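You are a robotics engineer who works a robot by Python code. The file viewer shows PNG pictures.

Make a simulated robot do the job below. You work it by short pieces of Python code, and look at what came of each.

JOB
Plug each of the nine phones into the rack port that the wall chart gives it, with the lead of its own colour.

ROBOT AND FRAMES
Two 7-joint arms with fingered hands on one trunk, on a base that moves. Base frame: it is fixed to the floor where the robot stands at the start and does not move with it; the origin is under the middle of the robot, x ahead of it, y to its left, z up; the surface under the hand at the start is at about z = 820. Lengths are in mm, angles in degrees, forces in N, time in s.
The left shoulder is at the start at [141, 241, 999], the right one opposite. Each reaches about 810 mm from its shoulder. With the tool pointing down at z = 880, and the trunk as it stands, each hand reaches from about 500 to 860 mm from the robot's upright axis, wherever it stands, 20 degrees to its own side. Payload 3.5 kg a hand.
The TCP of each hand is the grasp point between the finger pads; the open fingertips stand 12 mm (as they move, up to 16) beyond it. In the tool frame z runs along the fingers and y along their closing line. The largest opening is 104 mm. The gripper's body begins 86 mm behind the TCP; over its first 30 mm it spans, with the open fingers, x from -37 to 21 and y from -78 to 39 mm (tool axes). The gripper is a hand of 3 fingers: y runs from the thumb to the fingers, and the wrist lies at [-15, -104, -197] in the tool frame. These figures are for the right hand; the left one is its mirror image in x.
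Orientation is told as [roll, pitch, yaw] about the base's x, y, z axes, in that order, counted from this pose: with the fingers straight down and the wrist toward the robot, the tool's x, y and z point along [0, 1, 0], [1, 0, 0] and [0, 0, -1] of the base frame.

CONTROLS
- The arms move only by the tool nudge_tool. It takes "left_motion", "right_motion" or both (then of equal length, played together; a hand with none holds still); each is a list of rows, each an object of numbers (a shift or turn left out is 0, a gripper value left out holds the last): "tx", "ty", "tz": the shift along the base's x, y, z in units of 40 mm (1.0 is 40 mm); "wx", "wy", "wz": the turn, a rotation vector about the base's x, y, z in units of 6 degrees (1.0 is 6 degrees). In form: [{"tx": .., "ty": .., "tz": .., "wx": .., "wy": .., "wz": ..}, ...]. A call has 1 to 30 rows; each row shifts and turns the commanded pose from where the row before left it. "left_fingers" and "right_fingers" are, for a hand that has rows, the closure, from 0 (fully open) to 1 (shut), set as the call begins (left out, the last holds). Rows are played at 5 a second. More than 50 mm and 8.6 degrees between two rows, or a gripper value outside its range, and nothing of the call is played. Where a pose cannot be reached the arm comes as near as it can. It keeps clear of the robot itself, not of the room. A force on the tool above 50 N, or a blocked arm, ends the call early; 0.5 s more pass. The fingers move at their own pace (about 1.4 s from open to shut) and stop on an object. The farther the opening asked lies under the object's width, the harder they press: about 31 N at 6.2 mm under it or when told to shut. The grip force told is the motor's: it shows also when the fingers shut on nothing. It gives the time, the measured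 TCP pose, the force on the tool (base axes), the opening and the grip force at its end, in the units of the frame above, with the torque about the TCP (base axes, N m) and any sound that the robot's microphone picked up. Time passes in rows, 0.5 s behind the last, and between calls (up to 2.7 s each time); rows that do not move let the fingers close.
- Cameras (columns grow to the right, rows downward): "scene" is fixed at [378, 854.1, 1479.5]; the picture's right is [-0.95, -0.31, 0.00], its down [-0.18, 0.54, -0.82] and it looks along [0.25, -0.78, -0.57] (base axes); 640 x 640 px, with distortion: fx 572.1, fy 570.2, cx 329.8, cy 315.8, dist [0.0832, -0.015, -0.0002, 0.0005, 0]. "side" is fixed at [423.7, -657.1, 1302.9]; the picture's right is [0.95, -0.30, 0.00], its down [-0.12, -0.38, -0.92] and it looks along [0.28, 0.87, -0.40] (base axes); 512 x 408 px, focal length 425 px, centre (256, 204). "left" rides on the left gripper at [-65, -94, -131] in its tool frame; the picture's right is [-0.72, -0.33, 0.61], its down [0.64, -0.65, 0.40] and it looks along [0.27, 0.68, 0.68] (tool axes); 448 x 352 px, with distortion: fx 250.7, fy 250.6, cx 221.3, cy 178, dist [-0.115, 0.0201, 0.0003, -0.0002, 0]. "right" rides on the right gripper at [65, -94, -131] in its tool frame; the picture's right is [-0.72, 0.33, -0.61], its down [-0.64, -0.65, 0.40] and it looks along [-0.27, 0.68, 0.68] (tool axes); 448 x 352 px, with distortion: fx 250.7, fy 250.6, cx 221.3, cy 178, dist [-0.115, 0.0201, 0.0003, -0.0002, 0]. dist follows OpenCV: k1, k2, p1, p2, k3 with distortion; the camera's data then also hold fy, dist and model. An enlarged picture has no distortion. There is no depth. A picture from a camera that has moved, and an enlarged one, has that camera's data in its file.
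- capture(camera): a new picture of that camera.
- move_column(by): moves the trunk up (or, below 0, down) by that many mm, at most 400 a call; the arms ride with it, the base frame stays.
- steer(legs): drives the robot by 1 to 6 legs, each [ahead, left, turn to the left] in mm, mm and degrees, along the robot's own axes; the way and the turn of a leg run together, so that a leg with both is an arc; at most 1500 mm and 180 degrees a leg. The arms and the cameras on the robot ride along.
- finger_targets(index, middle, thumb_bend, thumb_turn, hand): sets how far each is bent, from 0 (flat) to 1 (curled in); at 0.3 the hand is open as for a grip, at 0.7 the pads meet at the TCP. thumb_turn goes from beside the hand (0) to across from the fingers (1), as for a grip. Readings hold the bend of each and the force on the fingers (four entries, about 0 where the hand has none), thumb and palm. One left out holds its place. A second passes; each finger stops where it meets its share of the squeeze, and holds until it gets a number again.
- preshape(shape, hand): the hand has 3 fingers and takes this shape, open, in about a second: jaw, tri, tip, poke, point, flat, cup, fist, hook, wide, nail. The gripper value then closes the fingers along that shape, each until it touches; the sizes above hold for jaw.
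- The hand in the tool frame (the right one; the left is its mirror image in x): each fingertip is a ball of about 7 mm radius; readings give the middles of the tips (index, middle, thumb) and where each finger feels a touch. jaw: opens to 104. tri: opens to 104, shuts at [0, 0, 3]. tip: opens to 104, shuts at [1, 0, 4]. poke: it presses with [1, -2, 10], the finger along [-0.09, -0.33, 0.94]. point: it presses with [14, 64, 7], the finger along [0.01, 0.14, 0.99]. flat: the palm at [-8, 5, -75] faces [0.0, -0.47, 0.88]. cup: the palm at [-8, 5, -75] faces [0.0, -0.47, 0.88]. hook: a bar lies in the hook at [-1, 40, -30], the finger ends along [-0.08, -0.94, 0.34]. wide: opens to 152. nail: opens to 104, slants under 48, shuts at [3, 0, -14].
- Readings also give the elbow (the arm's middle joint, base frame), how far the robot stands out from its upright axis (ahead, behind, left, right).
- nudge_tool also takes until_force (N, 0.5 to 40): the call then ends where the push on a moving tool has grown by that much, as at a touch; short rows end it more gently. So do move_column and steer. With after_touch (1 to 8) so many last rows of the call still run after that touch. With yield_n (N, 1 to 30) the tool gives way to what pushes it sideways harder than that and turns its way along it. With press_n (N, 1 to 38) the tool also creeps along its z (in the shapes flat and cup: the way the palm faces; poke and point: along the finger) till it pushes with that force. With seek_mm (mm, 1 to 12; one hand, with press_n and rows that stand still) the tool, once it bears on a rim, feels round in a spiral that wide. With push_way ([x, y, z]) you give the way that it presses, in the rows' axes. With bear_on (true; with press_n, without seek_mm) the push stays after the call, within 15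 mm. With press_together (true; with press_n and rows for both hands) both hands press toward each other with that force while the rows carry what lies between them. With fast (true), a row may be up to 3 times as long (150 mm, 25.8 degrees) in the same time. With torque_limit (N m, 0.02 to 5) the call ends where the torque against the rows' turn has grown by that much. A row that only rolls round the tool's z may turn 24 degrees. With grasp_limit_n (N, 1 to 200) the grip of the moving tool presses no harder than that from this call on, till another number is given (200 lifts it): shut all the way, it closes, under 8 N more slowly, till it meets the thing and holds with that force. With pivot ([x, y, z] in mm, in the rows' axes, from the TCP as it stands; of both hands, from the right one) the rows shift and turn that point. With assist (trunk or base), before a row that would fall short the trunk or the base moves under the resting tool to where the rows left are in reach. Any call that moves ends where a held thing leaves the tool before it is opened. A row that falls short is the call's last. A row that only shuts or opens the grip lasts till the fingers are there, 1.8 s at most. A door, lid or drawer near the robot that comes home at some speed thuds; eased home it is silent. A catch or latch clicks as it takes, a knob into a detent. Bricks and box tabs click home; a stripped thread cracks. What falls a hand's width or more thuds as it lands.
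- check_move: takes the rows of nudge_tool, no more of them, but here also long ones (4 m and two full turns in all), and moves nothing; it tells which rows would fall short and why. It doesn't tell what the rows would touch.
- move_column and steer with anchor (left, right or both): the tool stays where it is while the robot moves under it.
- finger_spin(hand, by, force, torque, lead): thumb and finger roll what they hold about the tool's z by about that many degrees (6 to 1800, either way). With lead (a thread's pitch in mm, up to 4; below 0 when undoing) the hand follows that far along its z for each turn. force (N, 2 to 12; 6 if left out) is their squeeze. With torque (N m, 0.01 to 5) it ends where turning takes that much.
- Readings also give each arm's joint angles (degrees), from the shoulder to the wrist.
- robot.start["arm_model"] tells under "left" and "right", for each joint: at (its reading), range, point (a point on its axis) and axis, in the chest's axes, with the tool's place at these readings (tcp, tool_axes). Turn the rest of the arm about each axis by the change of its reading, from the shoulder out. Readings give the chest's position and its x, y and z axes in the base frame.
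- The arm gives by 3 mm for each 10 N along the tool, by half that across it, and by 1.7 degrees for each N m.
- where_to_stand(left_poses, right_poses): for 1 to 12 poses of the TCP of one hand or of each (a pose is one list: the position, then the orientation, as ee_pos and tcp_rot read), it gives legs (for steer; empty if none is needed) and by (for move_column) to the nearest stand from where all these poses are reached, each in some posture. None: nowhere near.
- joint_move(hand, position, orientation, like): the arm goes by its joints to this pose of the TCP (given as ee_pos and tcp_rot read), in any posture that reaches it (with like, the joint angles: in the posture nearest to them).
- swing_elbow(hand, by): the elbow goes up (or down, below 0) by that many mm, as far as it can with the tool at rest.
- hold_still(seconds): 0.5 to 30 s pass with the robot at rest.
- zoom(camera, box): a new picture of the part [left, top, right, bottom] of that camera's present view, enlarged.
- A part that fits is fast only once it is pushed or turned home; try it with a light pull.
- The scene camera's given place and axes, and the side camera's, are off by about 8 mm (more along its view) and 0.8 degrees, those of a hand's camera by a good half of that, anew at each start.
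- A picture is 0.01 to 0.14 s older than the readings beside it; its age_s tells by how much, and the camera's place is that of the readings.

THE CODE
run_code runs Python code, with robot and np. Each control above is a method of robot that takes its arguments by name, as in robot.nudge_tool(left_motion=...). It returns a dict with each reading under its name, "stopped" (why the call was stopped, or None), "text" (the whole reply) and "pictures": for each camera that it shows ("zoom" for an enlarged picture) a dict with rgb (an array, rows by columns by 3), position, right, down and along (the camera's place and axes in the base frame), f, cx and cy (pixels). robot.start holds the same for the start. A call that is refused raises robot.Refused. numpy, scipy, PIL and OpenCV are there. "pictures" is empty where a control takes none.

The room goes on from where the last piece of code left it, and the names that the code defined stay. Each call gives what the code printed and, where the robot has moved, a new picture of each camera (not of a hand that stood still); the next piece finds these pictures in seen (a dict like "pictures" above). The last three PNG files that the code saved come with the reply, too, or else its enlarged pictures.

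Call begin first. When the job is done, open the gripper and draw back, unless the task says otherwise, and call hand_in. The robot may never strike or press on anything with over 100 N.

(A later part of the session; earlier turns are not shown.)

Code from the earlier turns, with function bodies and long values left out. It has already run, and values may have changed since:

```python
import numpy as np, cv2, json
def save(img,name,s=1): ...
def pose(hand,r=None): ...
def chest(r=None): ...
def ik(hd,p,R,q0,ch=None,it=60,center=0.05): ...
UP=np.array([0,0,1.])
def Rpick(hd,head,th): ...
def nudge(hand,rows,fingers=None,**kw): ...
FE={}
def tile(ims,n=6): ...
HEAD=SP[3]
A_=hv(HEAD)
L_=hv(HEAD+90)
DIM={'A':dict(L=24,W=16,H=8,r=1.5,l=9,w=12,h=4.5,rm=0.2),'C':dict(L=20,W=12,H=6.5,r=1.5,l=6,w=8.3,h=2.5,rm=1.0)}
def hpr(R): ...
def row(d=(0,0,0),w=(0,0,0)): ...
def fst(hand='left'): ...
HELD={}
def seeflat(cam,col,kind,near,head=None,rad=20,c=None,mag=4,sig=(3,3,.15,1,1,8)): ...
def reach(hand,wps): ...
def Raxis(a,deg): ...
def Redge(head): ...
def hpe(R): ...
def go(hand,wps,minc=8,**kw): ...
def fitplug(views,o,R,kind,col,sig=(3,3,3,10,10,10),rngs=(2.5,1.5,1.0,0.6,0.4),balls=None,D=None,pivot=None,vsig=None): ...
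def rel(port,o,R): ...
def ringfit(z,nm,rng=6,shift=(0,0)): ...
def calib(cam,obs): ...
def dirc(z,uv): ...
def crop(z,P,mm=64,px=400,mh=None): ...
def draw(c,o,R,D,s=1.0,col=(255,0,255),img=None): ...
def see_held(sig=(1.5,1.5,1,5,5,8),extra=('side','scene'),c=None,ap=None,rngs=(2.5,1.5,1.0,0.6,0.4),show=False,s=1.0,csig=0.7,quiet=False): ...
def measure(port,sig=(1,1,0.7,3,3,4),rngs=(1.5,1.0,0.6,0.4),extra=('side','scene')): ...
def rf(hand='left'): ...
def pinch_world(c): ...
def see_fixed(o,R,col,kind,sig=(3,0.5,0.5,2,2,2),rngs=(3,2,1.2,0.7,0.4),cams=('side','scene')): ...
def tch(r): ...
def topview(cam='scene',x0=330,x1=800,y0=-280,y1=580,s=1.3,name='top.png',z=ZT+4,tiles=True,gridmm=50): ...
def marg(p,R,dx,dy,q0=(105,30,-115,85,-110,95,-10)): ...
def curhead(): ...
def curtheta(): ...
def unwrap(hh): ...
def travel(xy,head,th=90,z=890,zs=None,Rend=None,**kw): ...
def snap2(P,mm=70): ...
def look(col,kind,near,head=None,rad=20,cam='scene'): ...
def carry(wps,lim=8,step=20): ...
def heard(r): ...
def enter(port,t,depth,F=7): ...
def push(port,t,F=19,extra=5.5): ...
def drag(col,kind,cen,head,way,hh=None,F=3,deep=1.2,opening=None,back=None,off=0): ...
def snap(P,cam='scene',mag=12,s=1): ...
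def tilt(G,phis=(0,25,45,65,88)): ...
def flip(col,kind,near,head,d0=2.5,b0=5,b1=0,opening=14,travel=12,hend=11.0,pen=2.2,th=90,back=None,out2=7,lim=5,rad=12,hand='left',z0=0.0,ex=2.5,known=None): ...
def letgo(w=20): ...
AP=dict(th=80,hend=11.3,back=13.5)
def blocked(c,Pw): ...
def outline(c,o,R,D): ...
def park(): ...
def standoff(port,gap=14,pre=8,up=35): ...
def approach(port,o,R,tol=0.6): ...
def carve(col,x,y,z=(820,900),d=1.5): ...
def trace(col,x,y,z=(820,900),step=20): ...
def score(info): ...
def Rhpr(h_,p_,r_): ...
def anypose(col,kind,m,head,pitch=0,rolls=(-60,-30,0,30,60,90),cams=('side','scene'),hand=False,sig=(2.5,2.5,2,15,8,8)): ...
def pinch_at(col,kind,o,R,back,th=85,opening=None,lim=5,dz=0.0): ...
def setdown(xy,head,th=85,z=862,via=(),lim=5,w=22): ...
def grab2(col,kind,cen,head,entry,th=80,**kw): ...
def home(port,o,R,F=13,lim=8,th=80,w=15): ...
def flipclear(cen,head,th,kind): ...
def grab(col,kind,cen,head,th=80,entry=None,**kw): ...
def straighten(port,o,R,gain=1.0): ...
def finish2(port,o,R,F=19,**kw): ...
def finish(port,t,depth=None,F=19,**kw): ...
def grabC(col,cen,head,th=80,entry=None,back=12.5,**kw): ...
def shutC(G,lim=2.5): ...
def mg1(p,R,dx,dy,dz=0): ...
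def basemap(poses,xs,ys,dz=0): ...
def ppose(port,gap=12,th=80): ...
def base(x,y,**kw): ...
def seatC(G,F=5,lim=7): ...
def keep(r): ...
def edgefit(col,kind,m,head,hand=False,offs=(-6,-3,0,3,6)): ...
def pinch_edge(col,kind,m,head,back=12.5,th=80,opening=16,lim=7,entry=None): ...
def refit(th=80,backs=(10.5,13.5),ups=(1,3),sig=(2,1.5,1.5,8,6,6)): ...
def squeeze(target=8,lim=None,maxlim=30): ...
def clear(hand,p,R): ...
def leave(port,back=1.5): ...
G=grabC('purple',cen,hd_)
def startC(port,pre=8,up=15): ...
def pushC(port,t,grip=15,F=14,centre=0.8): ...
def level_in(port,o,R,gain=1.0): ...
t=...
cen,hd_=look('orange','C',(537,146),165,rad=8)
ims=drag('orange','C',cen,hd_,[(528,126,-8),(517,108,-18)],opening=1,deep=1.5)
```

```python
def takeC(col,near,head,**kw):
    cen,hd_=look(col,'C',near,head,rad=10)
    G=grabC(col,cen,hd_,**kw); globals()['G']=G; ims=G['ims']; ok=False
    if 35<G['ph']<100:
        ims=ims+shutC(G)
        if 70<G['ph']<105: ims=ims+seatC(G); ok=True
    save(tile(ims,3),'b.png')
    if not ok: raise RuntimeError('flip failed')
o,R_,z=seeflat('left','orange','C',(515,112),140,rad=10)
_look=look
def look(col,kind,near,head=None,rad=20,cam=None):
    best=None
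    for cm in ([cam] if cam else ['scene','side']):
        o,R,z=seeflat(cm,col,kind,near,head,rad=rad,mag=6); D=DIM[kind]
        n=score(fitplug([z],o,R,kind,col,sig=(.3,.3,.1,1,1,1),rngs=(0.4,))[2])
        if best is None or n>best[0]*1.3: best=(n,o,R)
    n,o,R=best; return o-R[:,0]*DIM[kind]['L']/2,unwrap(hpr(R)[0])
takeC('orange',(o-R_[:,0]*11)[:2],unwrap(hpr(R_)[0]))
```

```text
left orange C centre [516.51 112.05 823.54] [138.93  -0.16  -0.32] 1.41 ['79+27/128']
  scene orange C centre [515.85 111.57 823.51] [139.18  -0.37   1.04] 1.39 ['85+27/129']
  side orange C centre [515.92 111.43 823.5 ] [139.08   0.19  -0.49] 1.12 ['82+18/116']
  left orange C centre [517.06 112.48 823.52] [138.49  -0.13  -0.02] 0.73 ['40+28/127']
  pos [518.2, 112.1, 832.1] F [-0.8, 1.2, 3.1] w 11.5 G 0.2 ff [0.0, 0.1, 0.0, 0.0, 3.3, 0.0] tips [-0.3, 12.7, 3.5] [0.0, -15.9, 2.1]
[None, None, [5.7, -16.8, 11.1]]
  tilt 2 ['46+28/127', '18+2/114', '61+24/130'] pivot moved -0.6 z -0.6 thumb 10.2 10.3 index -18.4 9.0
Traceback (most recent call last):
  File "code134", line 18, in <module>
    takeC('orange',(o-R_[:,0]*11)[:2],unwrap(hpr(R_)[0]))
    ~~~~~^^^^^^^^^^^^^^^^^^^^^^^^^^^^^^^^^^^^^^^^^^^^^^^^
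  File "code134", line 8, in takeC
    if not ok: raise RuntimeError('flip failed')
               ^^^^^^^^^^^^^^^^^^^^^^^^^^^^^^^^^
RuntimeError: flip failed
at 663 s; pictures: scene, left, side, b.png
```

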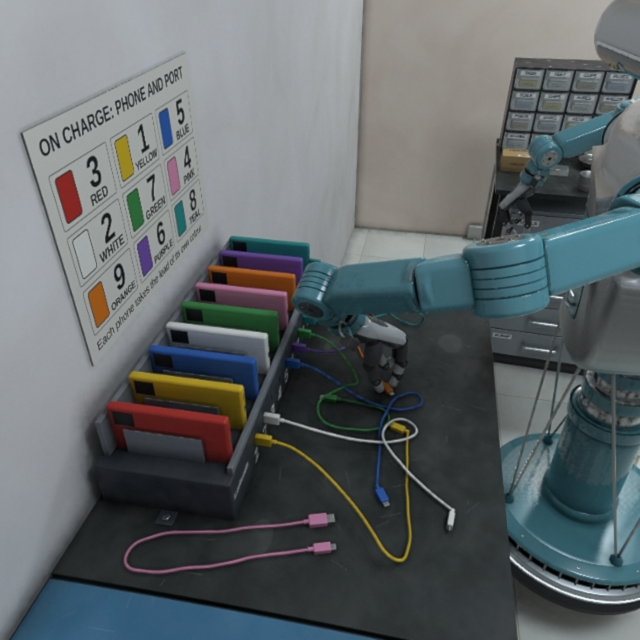

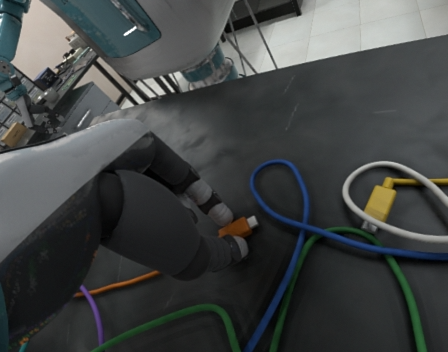

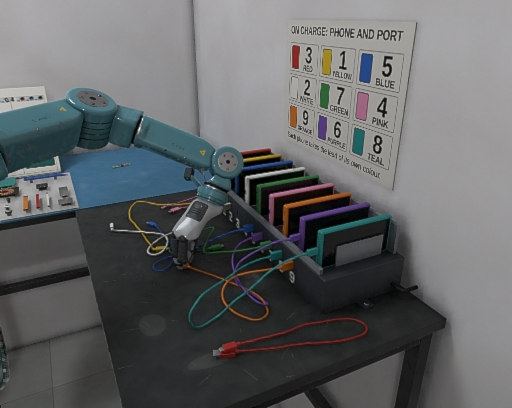

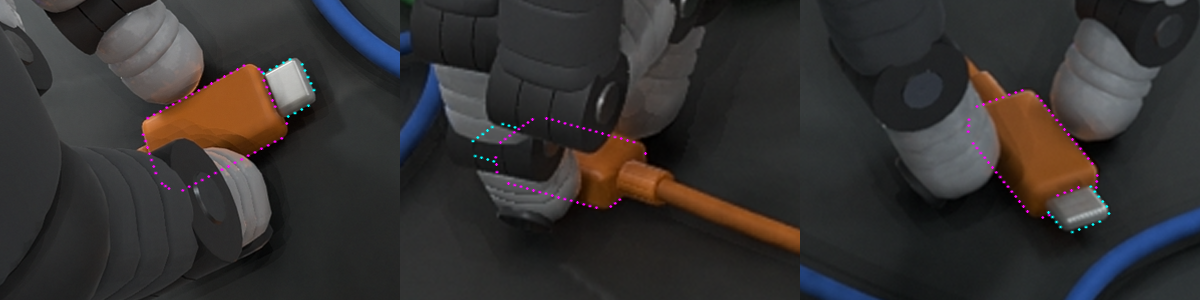

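```python
nudge('left',[row(UP*6),row(UP*10)])
cen=G['cen']; hd_=np.degrees(np.arctan2(G['a'][1],G['a'][0]))
G=flip('orange','C',cen,hd_,th=80,opening=11,d0=3.0,b0=4,b1=1,hend=10.8,travel=8,out2=None,ex=3,back=12.5)
ph,o,R_,ims=tilt(G)
save(tile(ims,3),'a.png')
```

```text
left orange C centre [516.83 113.44 823.53] [133.21  -0.13  -0.04] 0.92 ['51+28/128']
  pos [515.7, 111.6, 834.1] F [0.3, 1.1, 3.8] w 9.8 G 0.0 ff [0.0, 0.0, 0.1, 0.0, 3.6, 0.0] tips [-0.3, 12.7, 3.5] [1.3, -14.3, 4.2]
[None, None, [1.5, -10.6, 7.8]]
  tilt 51 ['40+29/128', '40+2/111', '65+26/129'] pivot moved -1.2 z -0.3 thumb 6.8 11.3 index -20.2 11.7
at 668 s; pictures: scene, left, side, a.png
```

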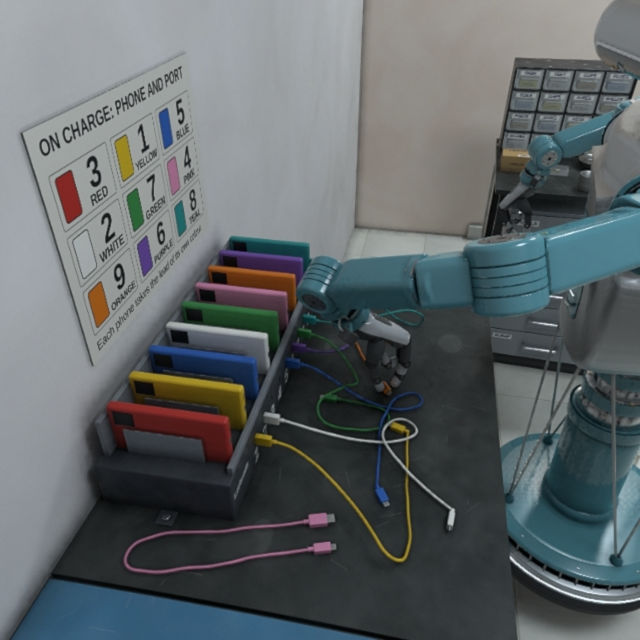

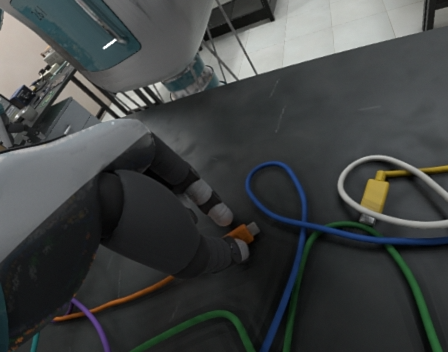

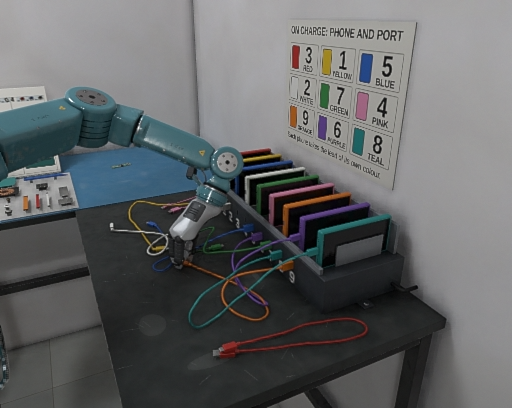

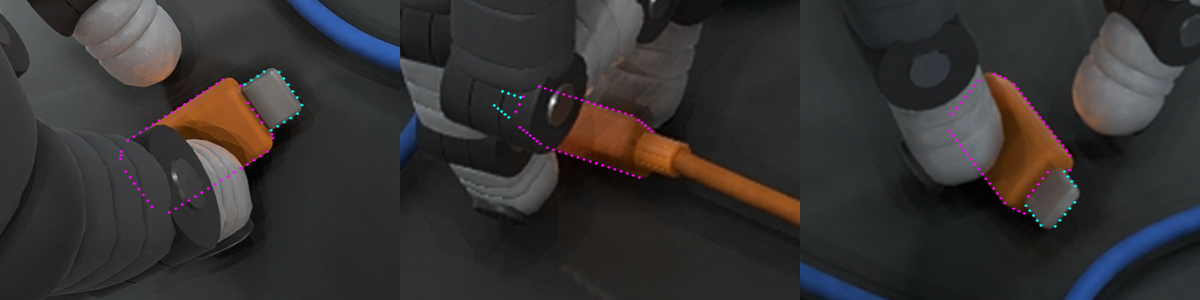

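```python
nudge('left',[row(G['u']*1.1-UP*0.5)]*3); fst()
ph,o,R_,ims=tilt(G); G['ph']=ph
if 40<ph<100:
    ims=ims+shutC(G)
    if 70<G['ph']<105: ims=ims+seatC(G)
save(tile(ims,3),'a.png')
```

```text
pos [517.6, 113.0, 832.9] F [-1.7, -0.6, 2.4] w 11.3 G 0.0 ff [2.2, 0.1, 0.0, 0.0, 0.1, 0.0] tips [-0.3, 12.7, 3.5] [-0.2, -14.3, 3.0]
  tilt 49 ['39+27/128', '29+0/111', '56+25/129'] pivot moved -4.1 z -0.3 thumb 12.6 9.7 index -14.4 8.7
  pos [519.8, 115.8, 835.6] F [0.2, -0.2, -0.4] w 2.4 G 2.5 ff [3.2, 0.1, 0.0, 0.0, 3.3, 0.1] tips [-0.9, 7.4, 3.8] [0.6, -10.0, 2.9]
[[-1.5, 2.4, 3.9], None, [0.1, -3.9, 4.2]]
  tilt 78 ['23+23/127', '25+4/114', '35+23/129'] pivot moved -3.6 z 2.6 thumb 11.5 13.3 index -5.9 12.3
  pos [520.2, 115.5, 832.0] F [-0.8, 0.3, 2.2] w 0.8 G 2.6 ff [3.6, 0.0, 0.0, 0.1, 3.8, 0.1] tips [-0.9, 7.4, 3.8] [0.6, -10.0, 2.9]
[[-0.9, 3.2, 4.5], None, [-0.1, -4.7, 3.7]]
  pos [521.6, 116.1, 841.9] F [0.3, 0.3, -0.7] w 0.3 G 7.2 ff [7.8, 0.1, 0.0, 0.0, 7.8, 0.0] tips [-1.3, 6.8, 5.1] [0.6, -10.0, 2.9]
 held theta 80.6 skew -6.9 roll 6.5 pinch in plug [-12.77   3.03  -0.18] ['21+25/127', '19+0/113', '38+21/130'] | world [513.34 125.76 835.22] [126.45   0.61   7.61] dcam [-0.44 -0.4   0.09]
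at 674 s; pictures: scene, left, side, a.png
```

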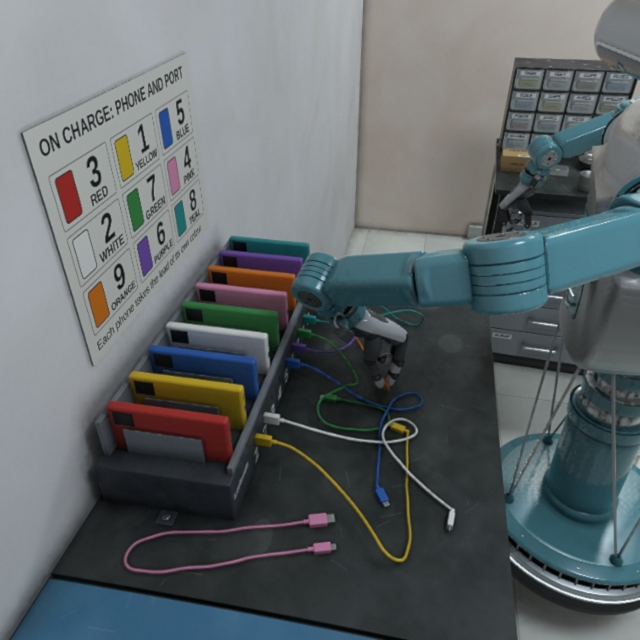

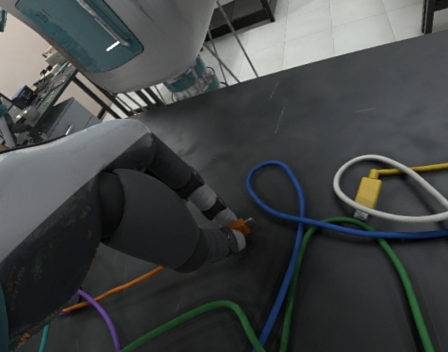

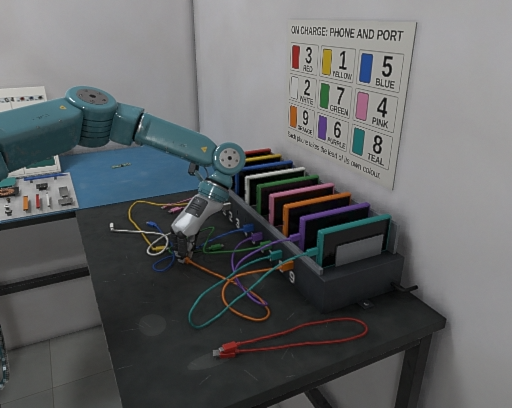

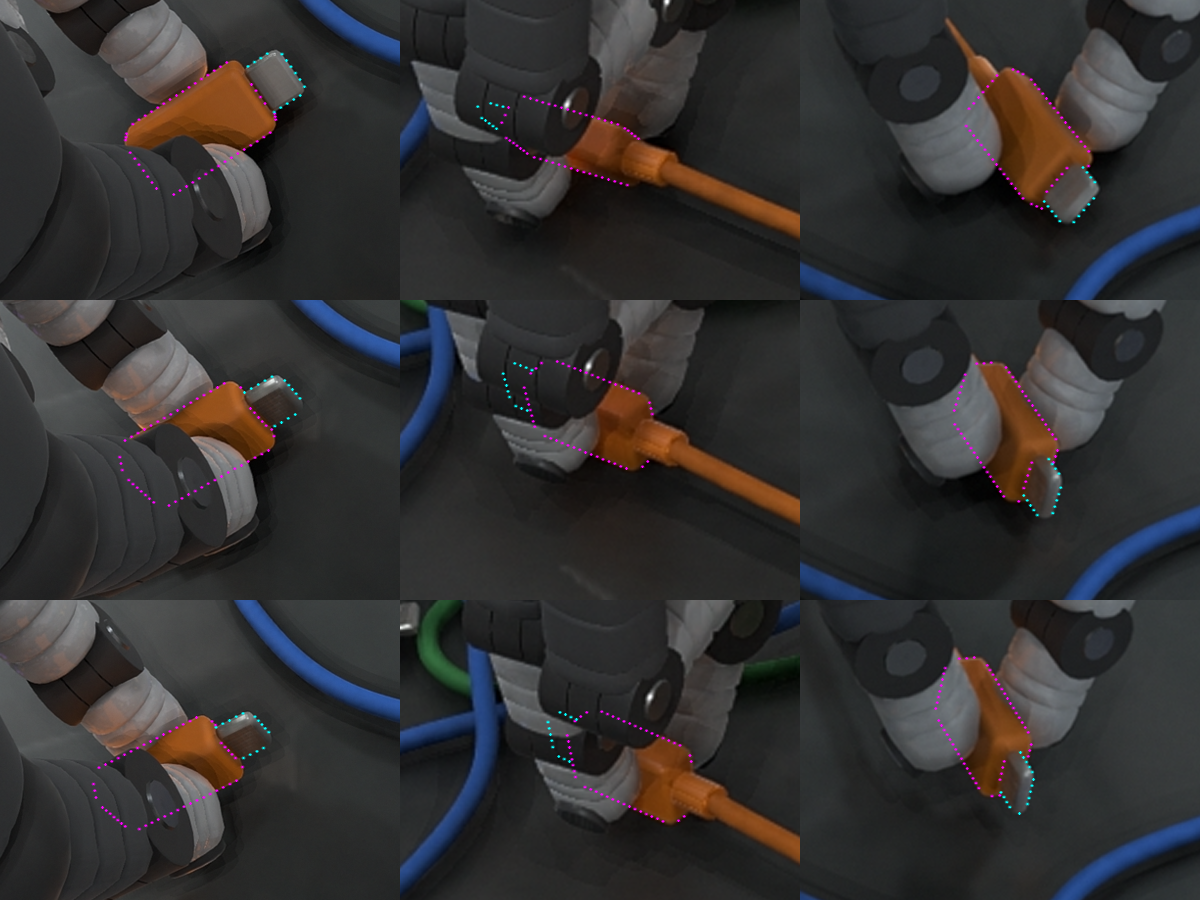

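```python
carry([(522,110,890,128),(535,85,935,90),(570,55,958,45),(615,35,960,12)],lim=8); fst()
o,R_,ims,t,e=startC('orange')
save(tile(ims,3),'a.png')
```

```text
pos [614.0, 34.5, 959.6] F [0.3, 0.8, 0.4] w 0.0 G 8.0 ff [9.0, 0.0, 0.1, 0.0, 9.0, 0.1] tips [-0.8, 7.1, 4.8] [-0.3, -8.7, 3.1]
 held theta 82.2 skew -3.7 roll 5.6 pinch in plug [-12.34   3.43   0.05] ['22+18/127', '23+17/119', '32+14/120'] | world [626.59  35.25 952.78] [8.06 1.86 5.24] dcam [-0.09 -0.61 -0.25]
 end clearance (6.5, 'thMCP', 'ph purple')
 held theta 81.2 skew -3.8 roll 5.0 pinch in plug [-12.46   2.69  -0.74] ['20+28/127', '23+0/118', '34+17/121'] | world [695.55  34.08 929.13] [ 8.24 -0.42 -0.53] dcam [ 1.42 -0.39 -0.36]
  >> tip vs port (in,left,up) [-9.74 -1.52 -0.53] turn (roll,pitch down,yaw) [0.53 0.42 0.07]
 held theta 81.6 skew -3.7 roll 5.0 pinch in plug [-13.03   2.96  -0.29] ['24+18/127', '22+0/118', '32+23/121'] | world [699.96  36.74 929.23] [ 8.33 -0.21 -0.06] dcam [ 0.18  0.71 -0.41]
  >> tip vs port (in,left,up) [-5.    0.49 -0.41] turn (roll,pitch down,yaw) [0.06 0.21 0.16]
 held theta 81.9 skew -3.8 roll 4.9 pinch in plug [-13.13   3.01  -0.46] ['25+18/116', '21+0/118', '35+25/121'] | world [702.77  36.26 930.19] [ 7.84  0.33 -0.11] dcam [-1.09 -0.42  0.29]
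  >> tip vs port (in,left,up) [-2.28 -0.43  0.61] turn (roll,pitch down,yaw) [ 0.11 -0.33 -0.33]
 held theta 81.8 skew -3.6 roll 5.0 pinch in plug [-12.94   3.5   -0.14] ['23+15/113', '22+0/118', '36+27/121'] | world [703.63  36.64 930.1 ] [7.98 0.46 0.05] dcam [-1.49 -0.43 -0.86]
  >> tip vs port (in,left,up) [-1.38 -0.16  0.54] turn (roll,pitch down,yaw) [-0.05 -0.45 -0.18]
 held theta 82.0 skew -3.4 roll 5.0 pinch in plug [-12.38   3.88  -0.06] ['20+17/115', '24+0/118', '38+27/121'] | world [702.92  37.73 928.87] [8.59 0.14 0.17] dcam [-0.64 -0.89 -1.06]
  >> tip vs port (in,left,up) [-1.93  1.08 -0.72] turn (roll,pitch down,yaw) [-0.17 -0.14  0.42]
Traceback (most recent call last):
  File "code137", line 2, in <module>
    o,R_,ims,t,e=startC('orange')
                 ~~~~~~^^^^^^^^^^
  File "code128", line 6, in startC
    if np.abs(t[1:]).max()>1.0 or np.abs(e).max()>2.5: save(tile(im0,3),'a.png'); globals().update(o=o,R_=R,t=t); raise RuntimeError('not aligned')
                                                                                                                  ^^^^^^^^^^^^^^^^^^^^^^^^^^^^^^^^^
RuntimeError: not aligned
at 684 s; pictures: scene, left, side, a.png
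```

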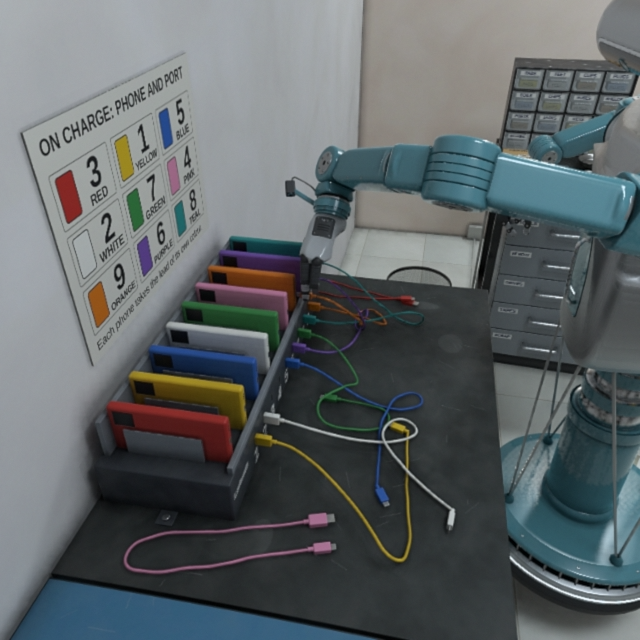

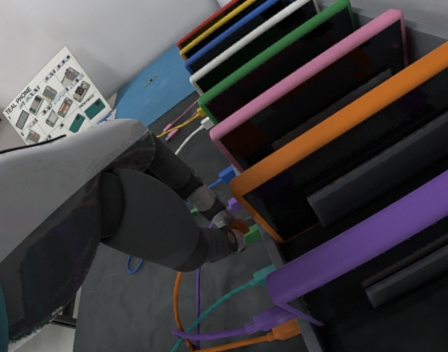

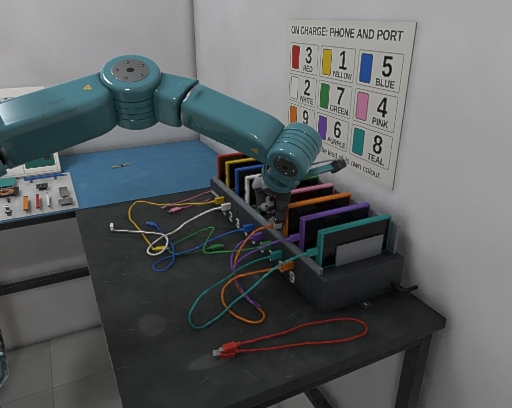

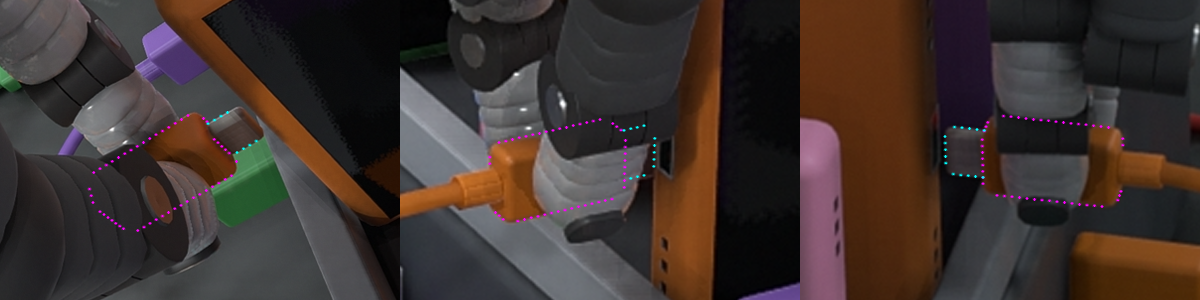

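```python
def homeC(port,o,R,t,e,grip=14,Fs=(10,12,14,15)):
    if t[0]<0.9: raise RuntimeError('not in')
    ims=[]
    for k,F in enumerate(Fs):
        if k==0: o,R,ims,t,e,ok=pushC(port,t,grip=grip,F=F,centre=0.5)
        else:
            f0=-rf()[0]; d=7.0-t[0]+max(0,10-f0)*0.4; n=int(np.ceil(d/0.8))
            r=keep(robot.nudge_tool(left_motion=[row(A_*d/n)]*n,until_force=max(3,F-f0))); print(' push: F',rf()); ok=bool(heard(r))
            o,R,ims,t,e=measure(port,sig=(3,1,0.7,5,6,7),rngs=(3.5,2.5,1.5,1,0.6,0.4))
        if ok: break
        if np.abs(e[1:]).max()>2.5 or np.abs(t[1:]).max()>1:
            o,R,ims,t,e,ok=level_in(port,o,R,1.0)
            if ok: break
        if -(HELD['R'].T@(np.array([0,0,3.7])-HELD['o']))[0]<8.8: print('pinch too far forward'); break
    globals().update(o=o,R_=R,t=t,e=e)
    if not ok: save(tile(ims,3),'a.png'); raise RuntimeError('not home')
    ims=leave(port); save(tile(ims,2),'a.png')
def startC(port,pre=8,up=15):
    o,R,ims,t,e=standoff(port,gap=10,pre=pre,up=up)
    p,Rt=pose('left')
    if not reach('left',[(p+A_*28,Rt)]): raise RuntimeError('reach')
    o,R,im0,t,e=approach(port,o,R,tol=0.8)
    if np.abs(t[1:]).max()>1.6 or np.abs(e).max()>2.5: save(tile(im0,3),'a.png'); globals().update(o=o,R_=R,t=t); raise RuntimeError('not aligned')
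    o,R,im1,t,e=enter(port,t,4.5,F=4.5); fst(); save(tile(im0+im1,3),'a.png')
    return o,R,im0+im1,t,e
o,R_,im1,t,e=enter('orange',t,4.5,F=4.5); fst(); save(tile(im1,3),'a.png')
homeC('orange',o,R_,t,e)
park(); topview();
```

```text
enter: F [-4.36  0.63 -0.1 ]  []
 held theta 79.0 skew -4.1 roll 4.4 pinch in plug [-11.97   3.07  -0.07] ['21+8/106', '24+0/103', '29+10/105'] | world [706.66  36.93 929.71] [ 8.3  -3.   -0.18] dcam [-0.51  0.45  0.91]
  >> tip vs port (in,left,up) [ 1.65 -0.27 -0.24] turn (roll,pitch down,yaw) [0.18 3.   0.13]
  pos [695.6, 35.3, 938.2] F [-4.4, 0.0, -0.1] w 0.0 G 7.9 ff [8.2, 0.0, 0.1, 0.1, 7.5, 0.0] tips [-1.5, 8.2, 4.9] [0.8, -9.1, 3.3]
  pos [697.4, 35.7, 937.5] F [-2.0, 0.7, 0.2] w 0.0 G 13.6 ff [15.1, 0.0, 0.0, 0.0, 14.1, 0.1] tips [-2.3, 6.3, 3.7] [2.1, -8.2, 2.8]
 pushC: f0 1.9 F [-2.01 -0.62  0.5 ] stop
  pos [697.5, 33.8, 936.8] F [-1.9, -0.9, 0.5] w 0.0 G 14.4 ff [14.8, 0.0, 0.1, 0.1, 15.7, 0.1] tips [-1.3, 6.6, 3.4] [-1.0, -7.7, 2.7]
 held theta 74.8 skew -0.3 roll 2.6 pinch in plug [-10.11   2.84   0.47] ['7+2/96', '27+0/98', '31+5/103'] | world [707.75  37.29 930.01] [12.37 -7.   -2.26] dcam [-0.66 -0.67 -0.37]
  >> tip vs port (in,left,up) [ 2.72  0.38 -0.4 ] turn (roll,pitch down,yaw) [2.02 7.08 4.06]
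 level 0.8 -1.6
  F [-1.98 -1.13  2.3 ]
 held theta 75.3 skew 3.7 roll 3.5 pinch in plug [-10.33   2.73   0.31] ['8+4/101', '32+0/98', '25+10/103'] | world [707.73  37.87 929.97] [16.53 -6.14 -1.87] dcam [ 0.47 -0.59 -0.5 ]
  >> tip vs port (in,left,up) [ 2.74  1.43 -0.34] turn (roll,pitch down,yaw) [1.43 6.26 8.25]
 push: F [-11.68  -0.44   3.4 ]
 held theta 71.0 skew -2.5 roll 6.5 pinch in plug [-7.25  2.64  0.29] ['0+0/86', '33+0/95', '36+0/96'] | world [709.07  37.94 930.68] [ 10.7  -11.13   1.84] dcam [-0.23  0.24  0.2 ]
  >> tip vs port (in,left,up) [ 4.06  0.65 -0.19] turn (roll,pitch down,yaw) [-2.11 11.09  2.71]
 level -0.1 -2.5
  F [-12.25  -0.87   5.1 ]
 held theta 72.6 skew -5.4 roll 8.3 pinch in plug [-8.08  2.45  0.23] ['3+0/89', '36+0/95', '35+0/96'] | world [709.28  37.42 930.03] [ 7.82 -9.64  4.16] dcam [ 0.09 -0.11  0.11]
  >> tip vs port (in,left,up) [ 4.24 -0.22 -0.68] turn (roll,pitch down,yaw) [-4.18  9.64  0.01]
pinch too far forward
Traceback (most recent call last):
  File "code138", line 27, in <module>
    homeC('orange',o,R_,t,e)
    ~~~~~^^^^^^^^^^^^^^^^^^^
  File "code138", line 16, in homeC
    if not ok: save(tile(ims,3),'a.png'); raise RuntimeError('not home')
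                                          ^^^^^^^^^^^^^^^^^^^^^^^^^^^^^^
RuntimeError: not home
at 693 s; pictures: scene, left, side, a.png
```

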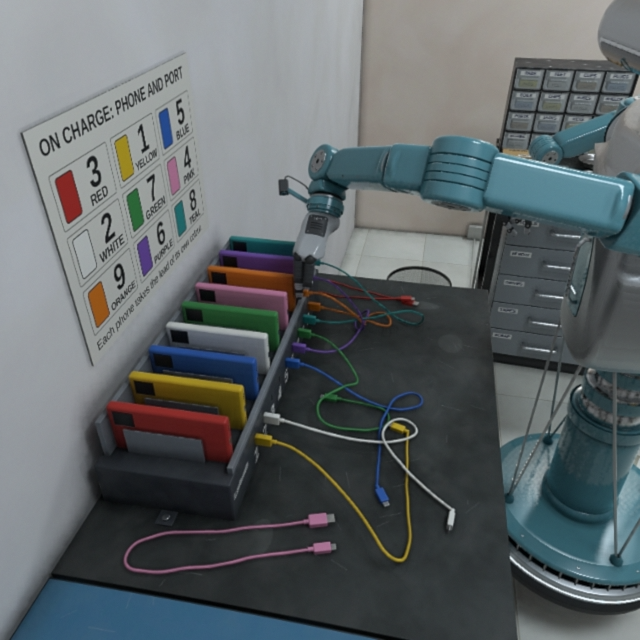

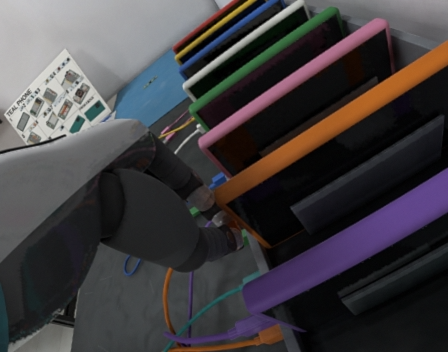

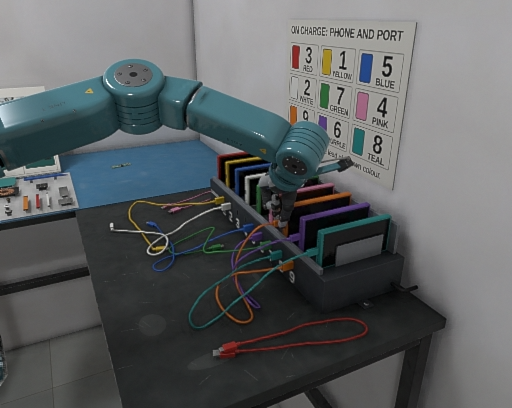

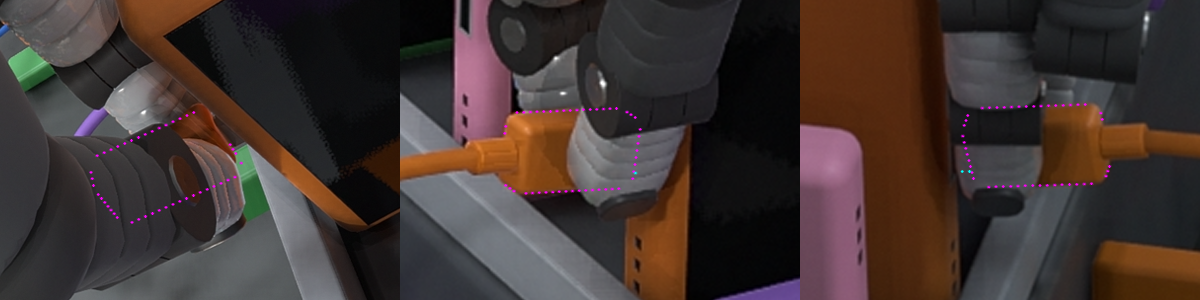

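```python
o=FE['orange']+A_*(t[0]-6.5); R_=Raxis(L_,2)@Redge(HEAD)
o,R_,ims,ok=home('orange',o,R_,F=16)
save(tile(ims,2),'a.png'); print(ok)
```

```text
fixed ['25+0/95', '57+5/98'] released [ 4.32  0.84 -0.26] [0.69 0.75 2.21]
  [sound] ['heard: snap']
 home: f0 1.9 F [-8.71  0.54  0.  ]  ['heard: snap']
 fixed ['36+0/93', '42+0/92'] pushed [6.4  0.47 0.02] [-0.22 -1.87 -0.95]
True
at 698 s; pictures: scene, left, side, a.png
```

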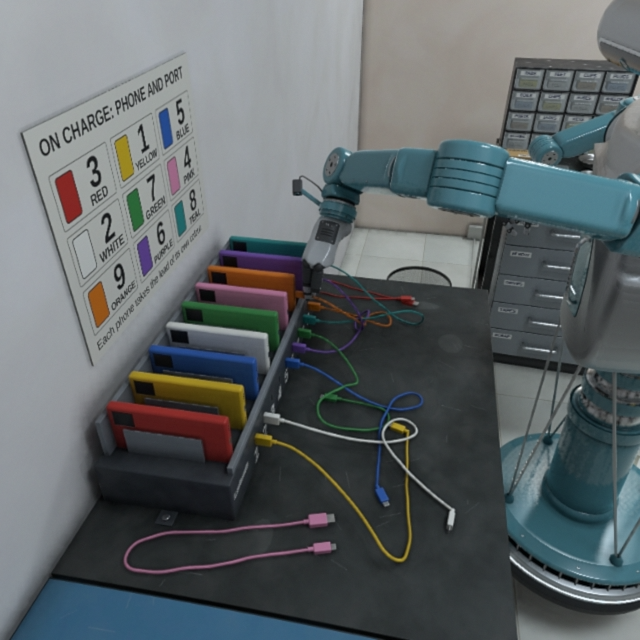

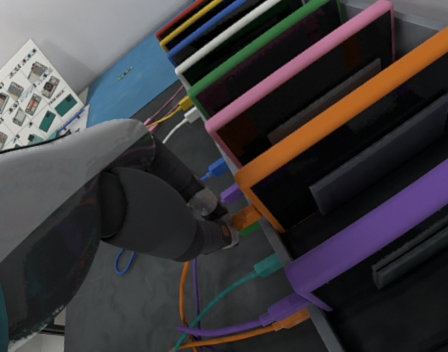

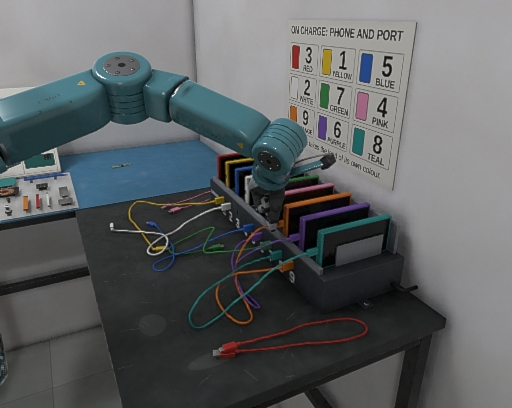

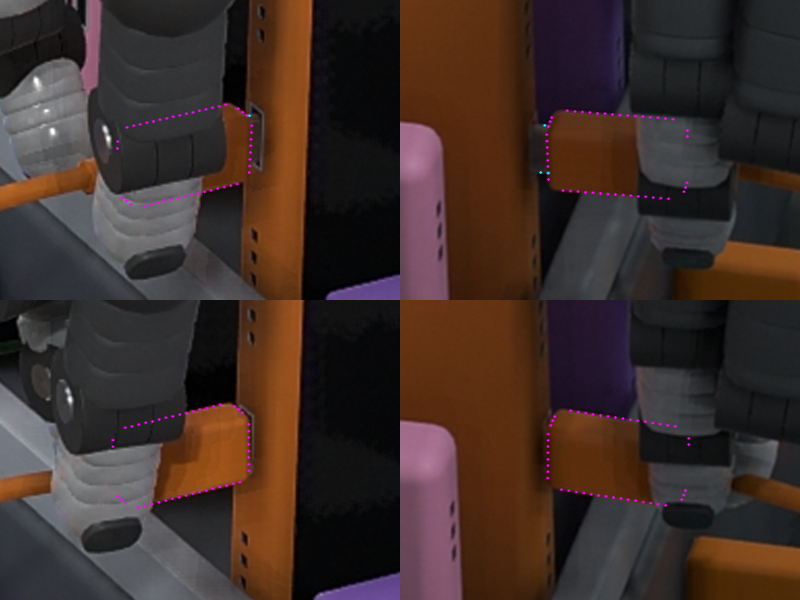

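```python
r=keep(robot.nudge_tool(left_motion=[row(A_*0.7)]*3,until_force=5)); print(rf())
o,R_,im=see_fixed(FE['orange'].copy(),Redge(HEAD),'orange','C'); print(*rel('orange',o,R_))
ims=leave('orange',back=2.5); save(tile(ims,2),'a.png')
park(); topview();
```

```text
[-11.94   1.31  -0.3 ]
 fixed ['31+0/93', '39+0/90'] [ 6.71  0.44 -0.06] [ 0.19 -0.62 -0.92]
 fixed ['54+0/93', '66+0/76'] left alone [6.89 0.83 0.06] [-0.67 -0.83 -5.14]
at 707 s; pictures: scene, left, side, a.png, top.png
```

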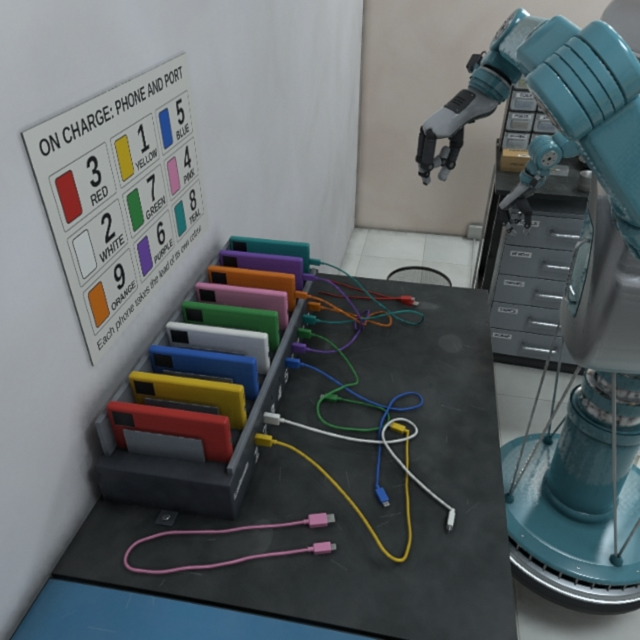

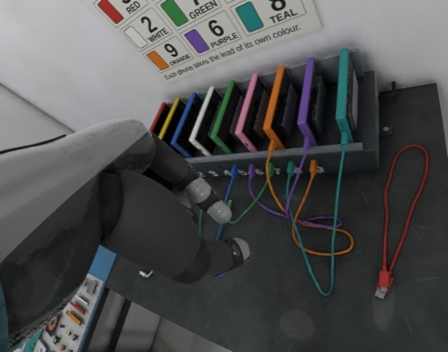

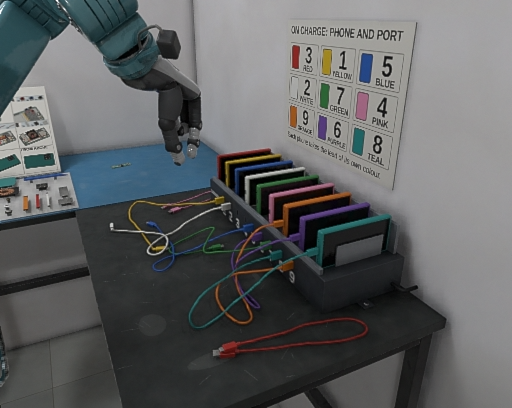

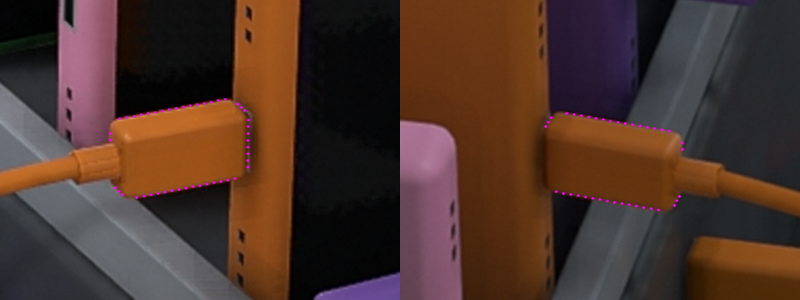

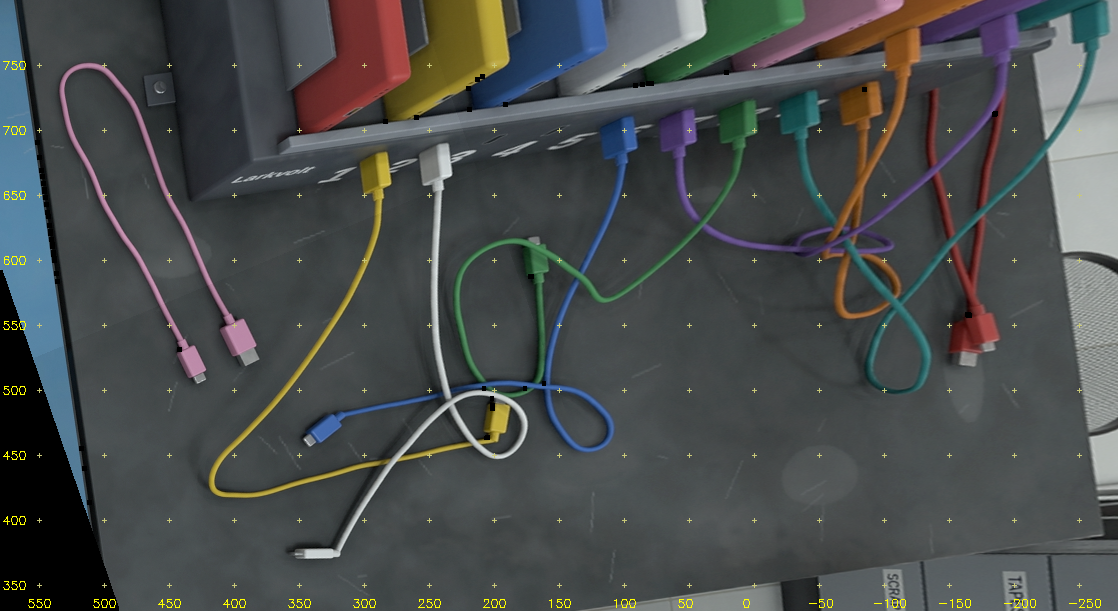

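```python
def homeC(port,o,R,t,e,grip=13,F=16):
    """pinch it about 3 mm in, then push from behind"""
    if t[0]<0.9: raise RuntimeError('not in')
    ok=False
    if t[0]<2.6:
        o,R,ims,t,e,ok=pushC(port,t,grip=grip,F=9.5,centre=0.5)
        if not ok and t[0]<2.5:
            f0=-rf()[0]; r=keep(robot.nudge_tool(left_motion=[row(A_*0.8-UP*0.2)]*4,until_force=max(3,11-f0))); print(' push: F',rf()); ok=bool(heard(r))
            o,R,ims,t,e=measure(port,sig=(3,1,0.7,5,6,7),rngs=(3.5,2.5,1.5,1,0.6,0.4))
        globals().update(o=o,R_=R,t=t,e=e)
        if t[0]<2.4: save(tile(ims,3),'a.png'); raise RuntimeError('too shallow')
    if ok and t[0]>6.7: save(tile(leave(port),2),'a.png'); return
    finish2(port,FE[port]+A_*(t[0]-6.5),Redge(HEAD),F=F)
DIM['C']['l']
poses=[((540,397,835),Rpick('left',205,80)),((540,397,930),Rpick('left',205,80)),((540,330,950),Rpick('left',100,80)),((570,240,950),Rpick('left',45,80)),ppose('4',5),((600,168,835),Rpick('left',2,80)),ppose('green',5,85),ppose('pink',5,85),((524,433,835),Rpick('left',205,80))]
basemap(poses,(20,50,80),(-250,-180,-120,-60,0))
```

```text
y -250 x20:  -1  -1  -1   5  26  24  18  16  -1 | x50:  -1  -1  -1   4  23  22  16  14  -1 | x80:  -1  -1  -1   2  21  19  14  13  -1
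y -180 x20:  -1  -1  -1   5  22  21  15  13  -1 | x50:  -1  -1  -1   4  20  19  13  12  -1 | x80:  -1  -1  -1   3  18  17  13  12  -1
y -120 x20:  -1  -1  -1   5  19  20  12  -1  -1 | x50:  -1  -1  -1   5  18  18  12  10  -1 | x80:  -1  -1  -1   4  16  17  12  10  -1
y  -60 x20:  -1  -1  -1   5  17  19  10  -1  -1 | x50:  -1  -1  -1   5  16  18  10   7  -1 | x80:  -1  -1   0   6  16  17  11   8  -1
y    0 x20:  -1  -1  -1   5  15  18  -1  -1  -1 | x50:  -1  -1   1   6  15  18   7  -1  -1 | x80:  -1  -1   3   7  15  18   9   5  -1
at 707 s; pictures: none, as the robot has not moved
```

```python
def mg1(p,R,dx,dy,dz=0,show=False):
    cp,cR=chest(); best=-1; bq=None
    for q0 in ((105,30,-115,85,-110,95,-10),(150,35,-103,120,-78,100,-50),(100,30,-110,60,-100,70,120),(100,30,-110,60,-100,70,-130)):
        q,err,P,mg=ik('left',np.array(p,float),R,q0,ch=(cp+np.array([dx,dy,dz]),cR),it=35)
        if err[0]<1.5 and err[1]<1 and q[5]>0 and min(mg,q[3]-15)>best: best=min(mg,q[3]-15); bq=q
        if show: print('   ',np.round(q),np.round(err,1))
        if best>5 and not show: break
    return best
mg1((540,397,835),Rpick('left',205,80),50-77,-60+268,show=True)
mg1((540,330,950),Rpick('left',100,80),50-77,-60+268,show=True)
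poses=[((540,397,835),Rpick('left',205,80)),((540,397,930),Rpick('left',205,80)),((540,330,950),Rpick('left',100,80)),((570,240,950),Rpick('left',45,80)),ppose('4',5),((524,433,835),Rpick('left',205,80))]
basemap(poses,(20,50,80),(-180,-120,-60,0,60,120))
```

```text
[  92.   50.  -99.   27.  -43.   89. -172.] [66.4 98.7]
    [  86.   53.  -81.   32.  -55.   88. -172.] [63.9 95.2]
    [ 85.  69. -85.  62. -51.  77. 103.] [0. 0.]
    [  77.   54.  -57.   37.  -71.   91. -172.] [60.6 90.5]
    [ 120.   41. -122.   65.  -59.  115.   32.] [3.3 0.9]
    [ 120.   41. -122.   65.  -59.  115.   32.] [3.1 0.8]
    [ 120.   41. -122.   65.  -59.  115.   32.] [3.4 0.9]
    [ 120.   41. -122.   65.  -59.  115.   32.] [3.4 0.9]
y -180 x20:  -1  -1  -1   5  22  -1 | x50:  -1  -1  -1   4  20  -1 | x80:  -1   1  -1   3  18  -1
y -120 x20:  -1   8  -1   5  19  -1 | x50:  23  18  -1   5  18   5 | x80:  30  21  -1   4  17  25
y  -60 x20:  34  26  -1   5  17  28 | x50:  37  28  -1   6  16  33 | x80:  40  29   0   6  16  36
y    0 x20:  42  34  -1   5  15  39 | x50:  45  35   1   6  15  42 | x80:  48  37   3   7  15  44
y   60 x20:  49  41   0   4  13  47 | x50:  48  39   4   6  12  49 | x80:  46  37   5   8  13  50
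y  120 x20:  40  33   2   1  -1  45 | x50:  37  30   5   4   9  43 | x80:  35  27   8   7  10  41
at 707 s; pictures: none, as the robot has not moved
```

```python
def carry(wps,lim=8,step=20):
    """wps: (x,y,z,head[,theta])"""
    th=curtheta(); return go('left',[([w[0],w[1],w[2]],Rpick('left',w[3],w[4] if len(w)>4 else th)) for w in wps],step=step,fingers=1,grasp_limit_n=lim)
base(60,-70)
for z in (890,920,950):
    print(z,[[round(mg1((530,y,z),Rpick('left',hh,th),0,0)) for th in (70,80,90)] for y,hh in((380,150),(330,100),(280,60))])
cen,hd_=look('pink','A',(540,397),205,rad=10); print(cen,hd_)
G=grab('pink','A',cen,hd_,**AP)
save(tile(G['ims'],3),'a.png')
```

```text
base [61.3, -69.8, 0.2] 
890 [[0, 6, 12], [3, 5, 5], [8, 8, 7]]
920 [[-1, 4, 9], [1, 2, 3], [6, 6, 5]]
950 [[-1, 1, 6], [-1, 0, 0], [4, 4, 3]]
  scene pink A centre [540.24 397.05 824.03] [-154.01   -0.07    1.41] 1.19 ['106+69/186']
  side pink A centre [540.47 396.91 824.  ] [-154.34   -0.58   -1.39] 1.07 ['92+75/222']
[540.24 397.05 824.03] 205.99224776666554
SHORT [ 1.24 -0.95 -4.  ] [-0.09 -0.04 -0.21]
  left pink A centre [540.58 398.48 824.03] [-153.93   -0.59    0.72] 0.71 ['67+66/197']
  pos [541.1, 401.7, 833.4] F [0.1, 0.2, 0.8] w 12.3 G 0.0 ff [0.1, 0.0, 0.0, 0.0, 0.2, 0.0] tips [-0.6, 13.9, 4.1] [1.4, -15.7, 4.3]
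None
  pos [537.7, 406.6, 833.8] F [-0.1, 0.5, 0.0] w 4.2 G 4.8 ff [2.9, 0.0, 0.1, 0.1, 3.0, 0.0] tips [-1.2, 5.1, 3.2] [0.6, -7.6, 2.0]
[[-1.8, 3.0, 2.8], None, [-1.4, -4.6, 2.6]]
 held theta 80.5 skew -7.5 roll 10.1 pinch in plug [-14.24  -0.04  -1.11] ['49+89/220', '37+49/221', '8+52/172'] | world [523.74 402.81 829.67] [-161.64    0.75   10.61] dcam [-1.14 -1.22 -0.46]
at 722 s; pictures: scene, right, left, side, a.png
```

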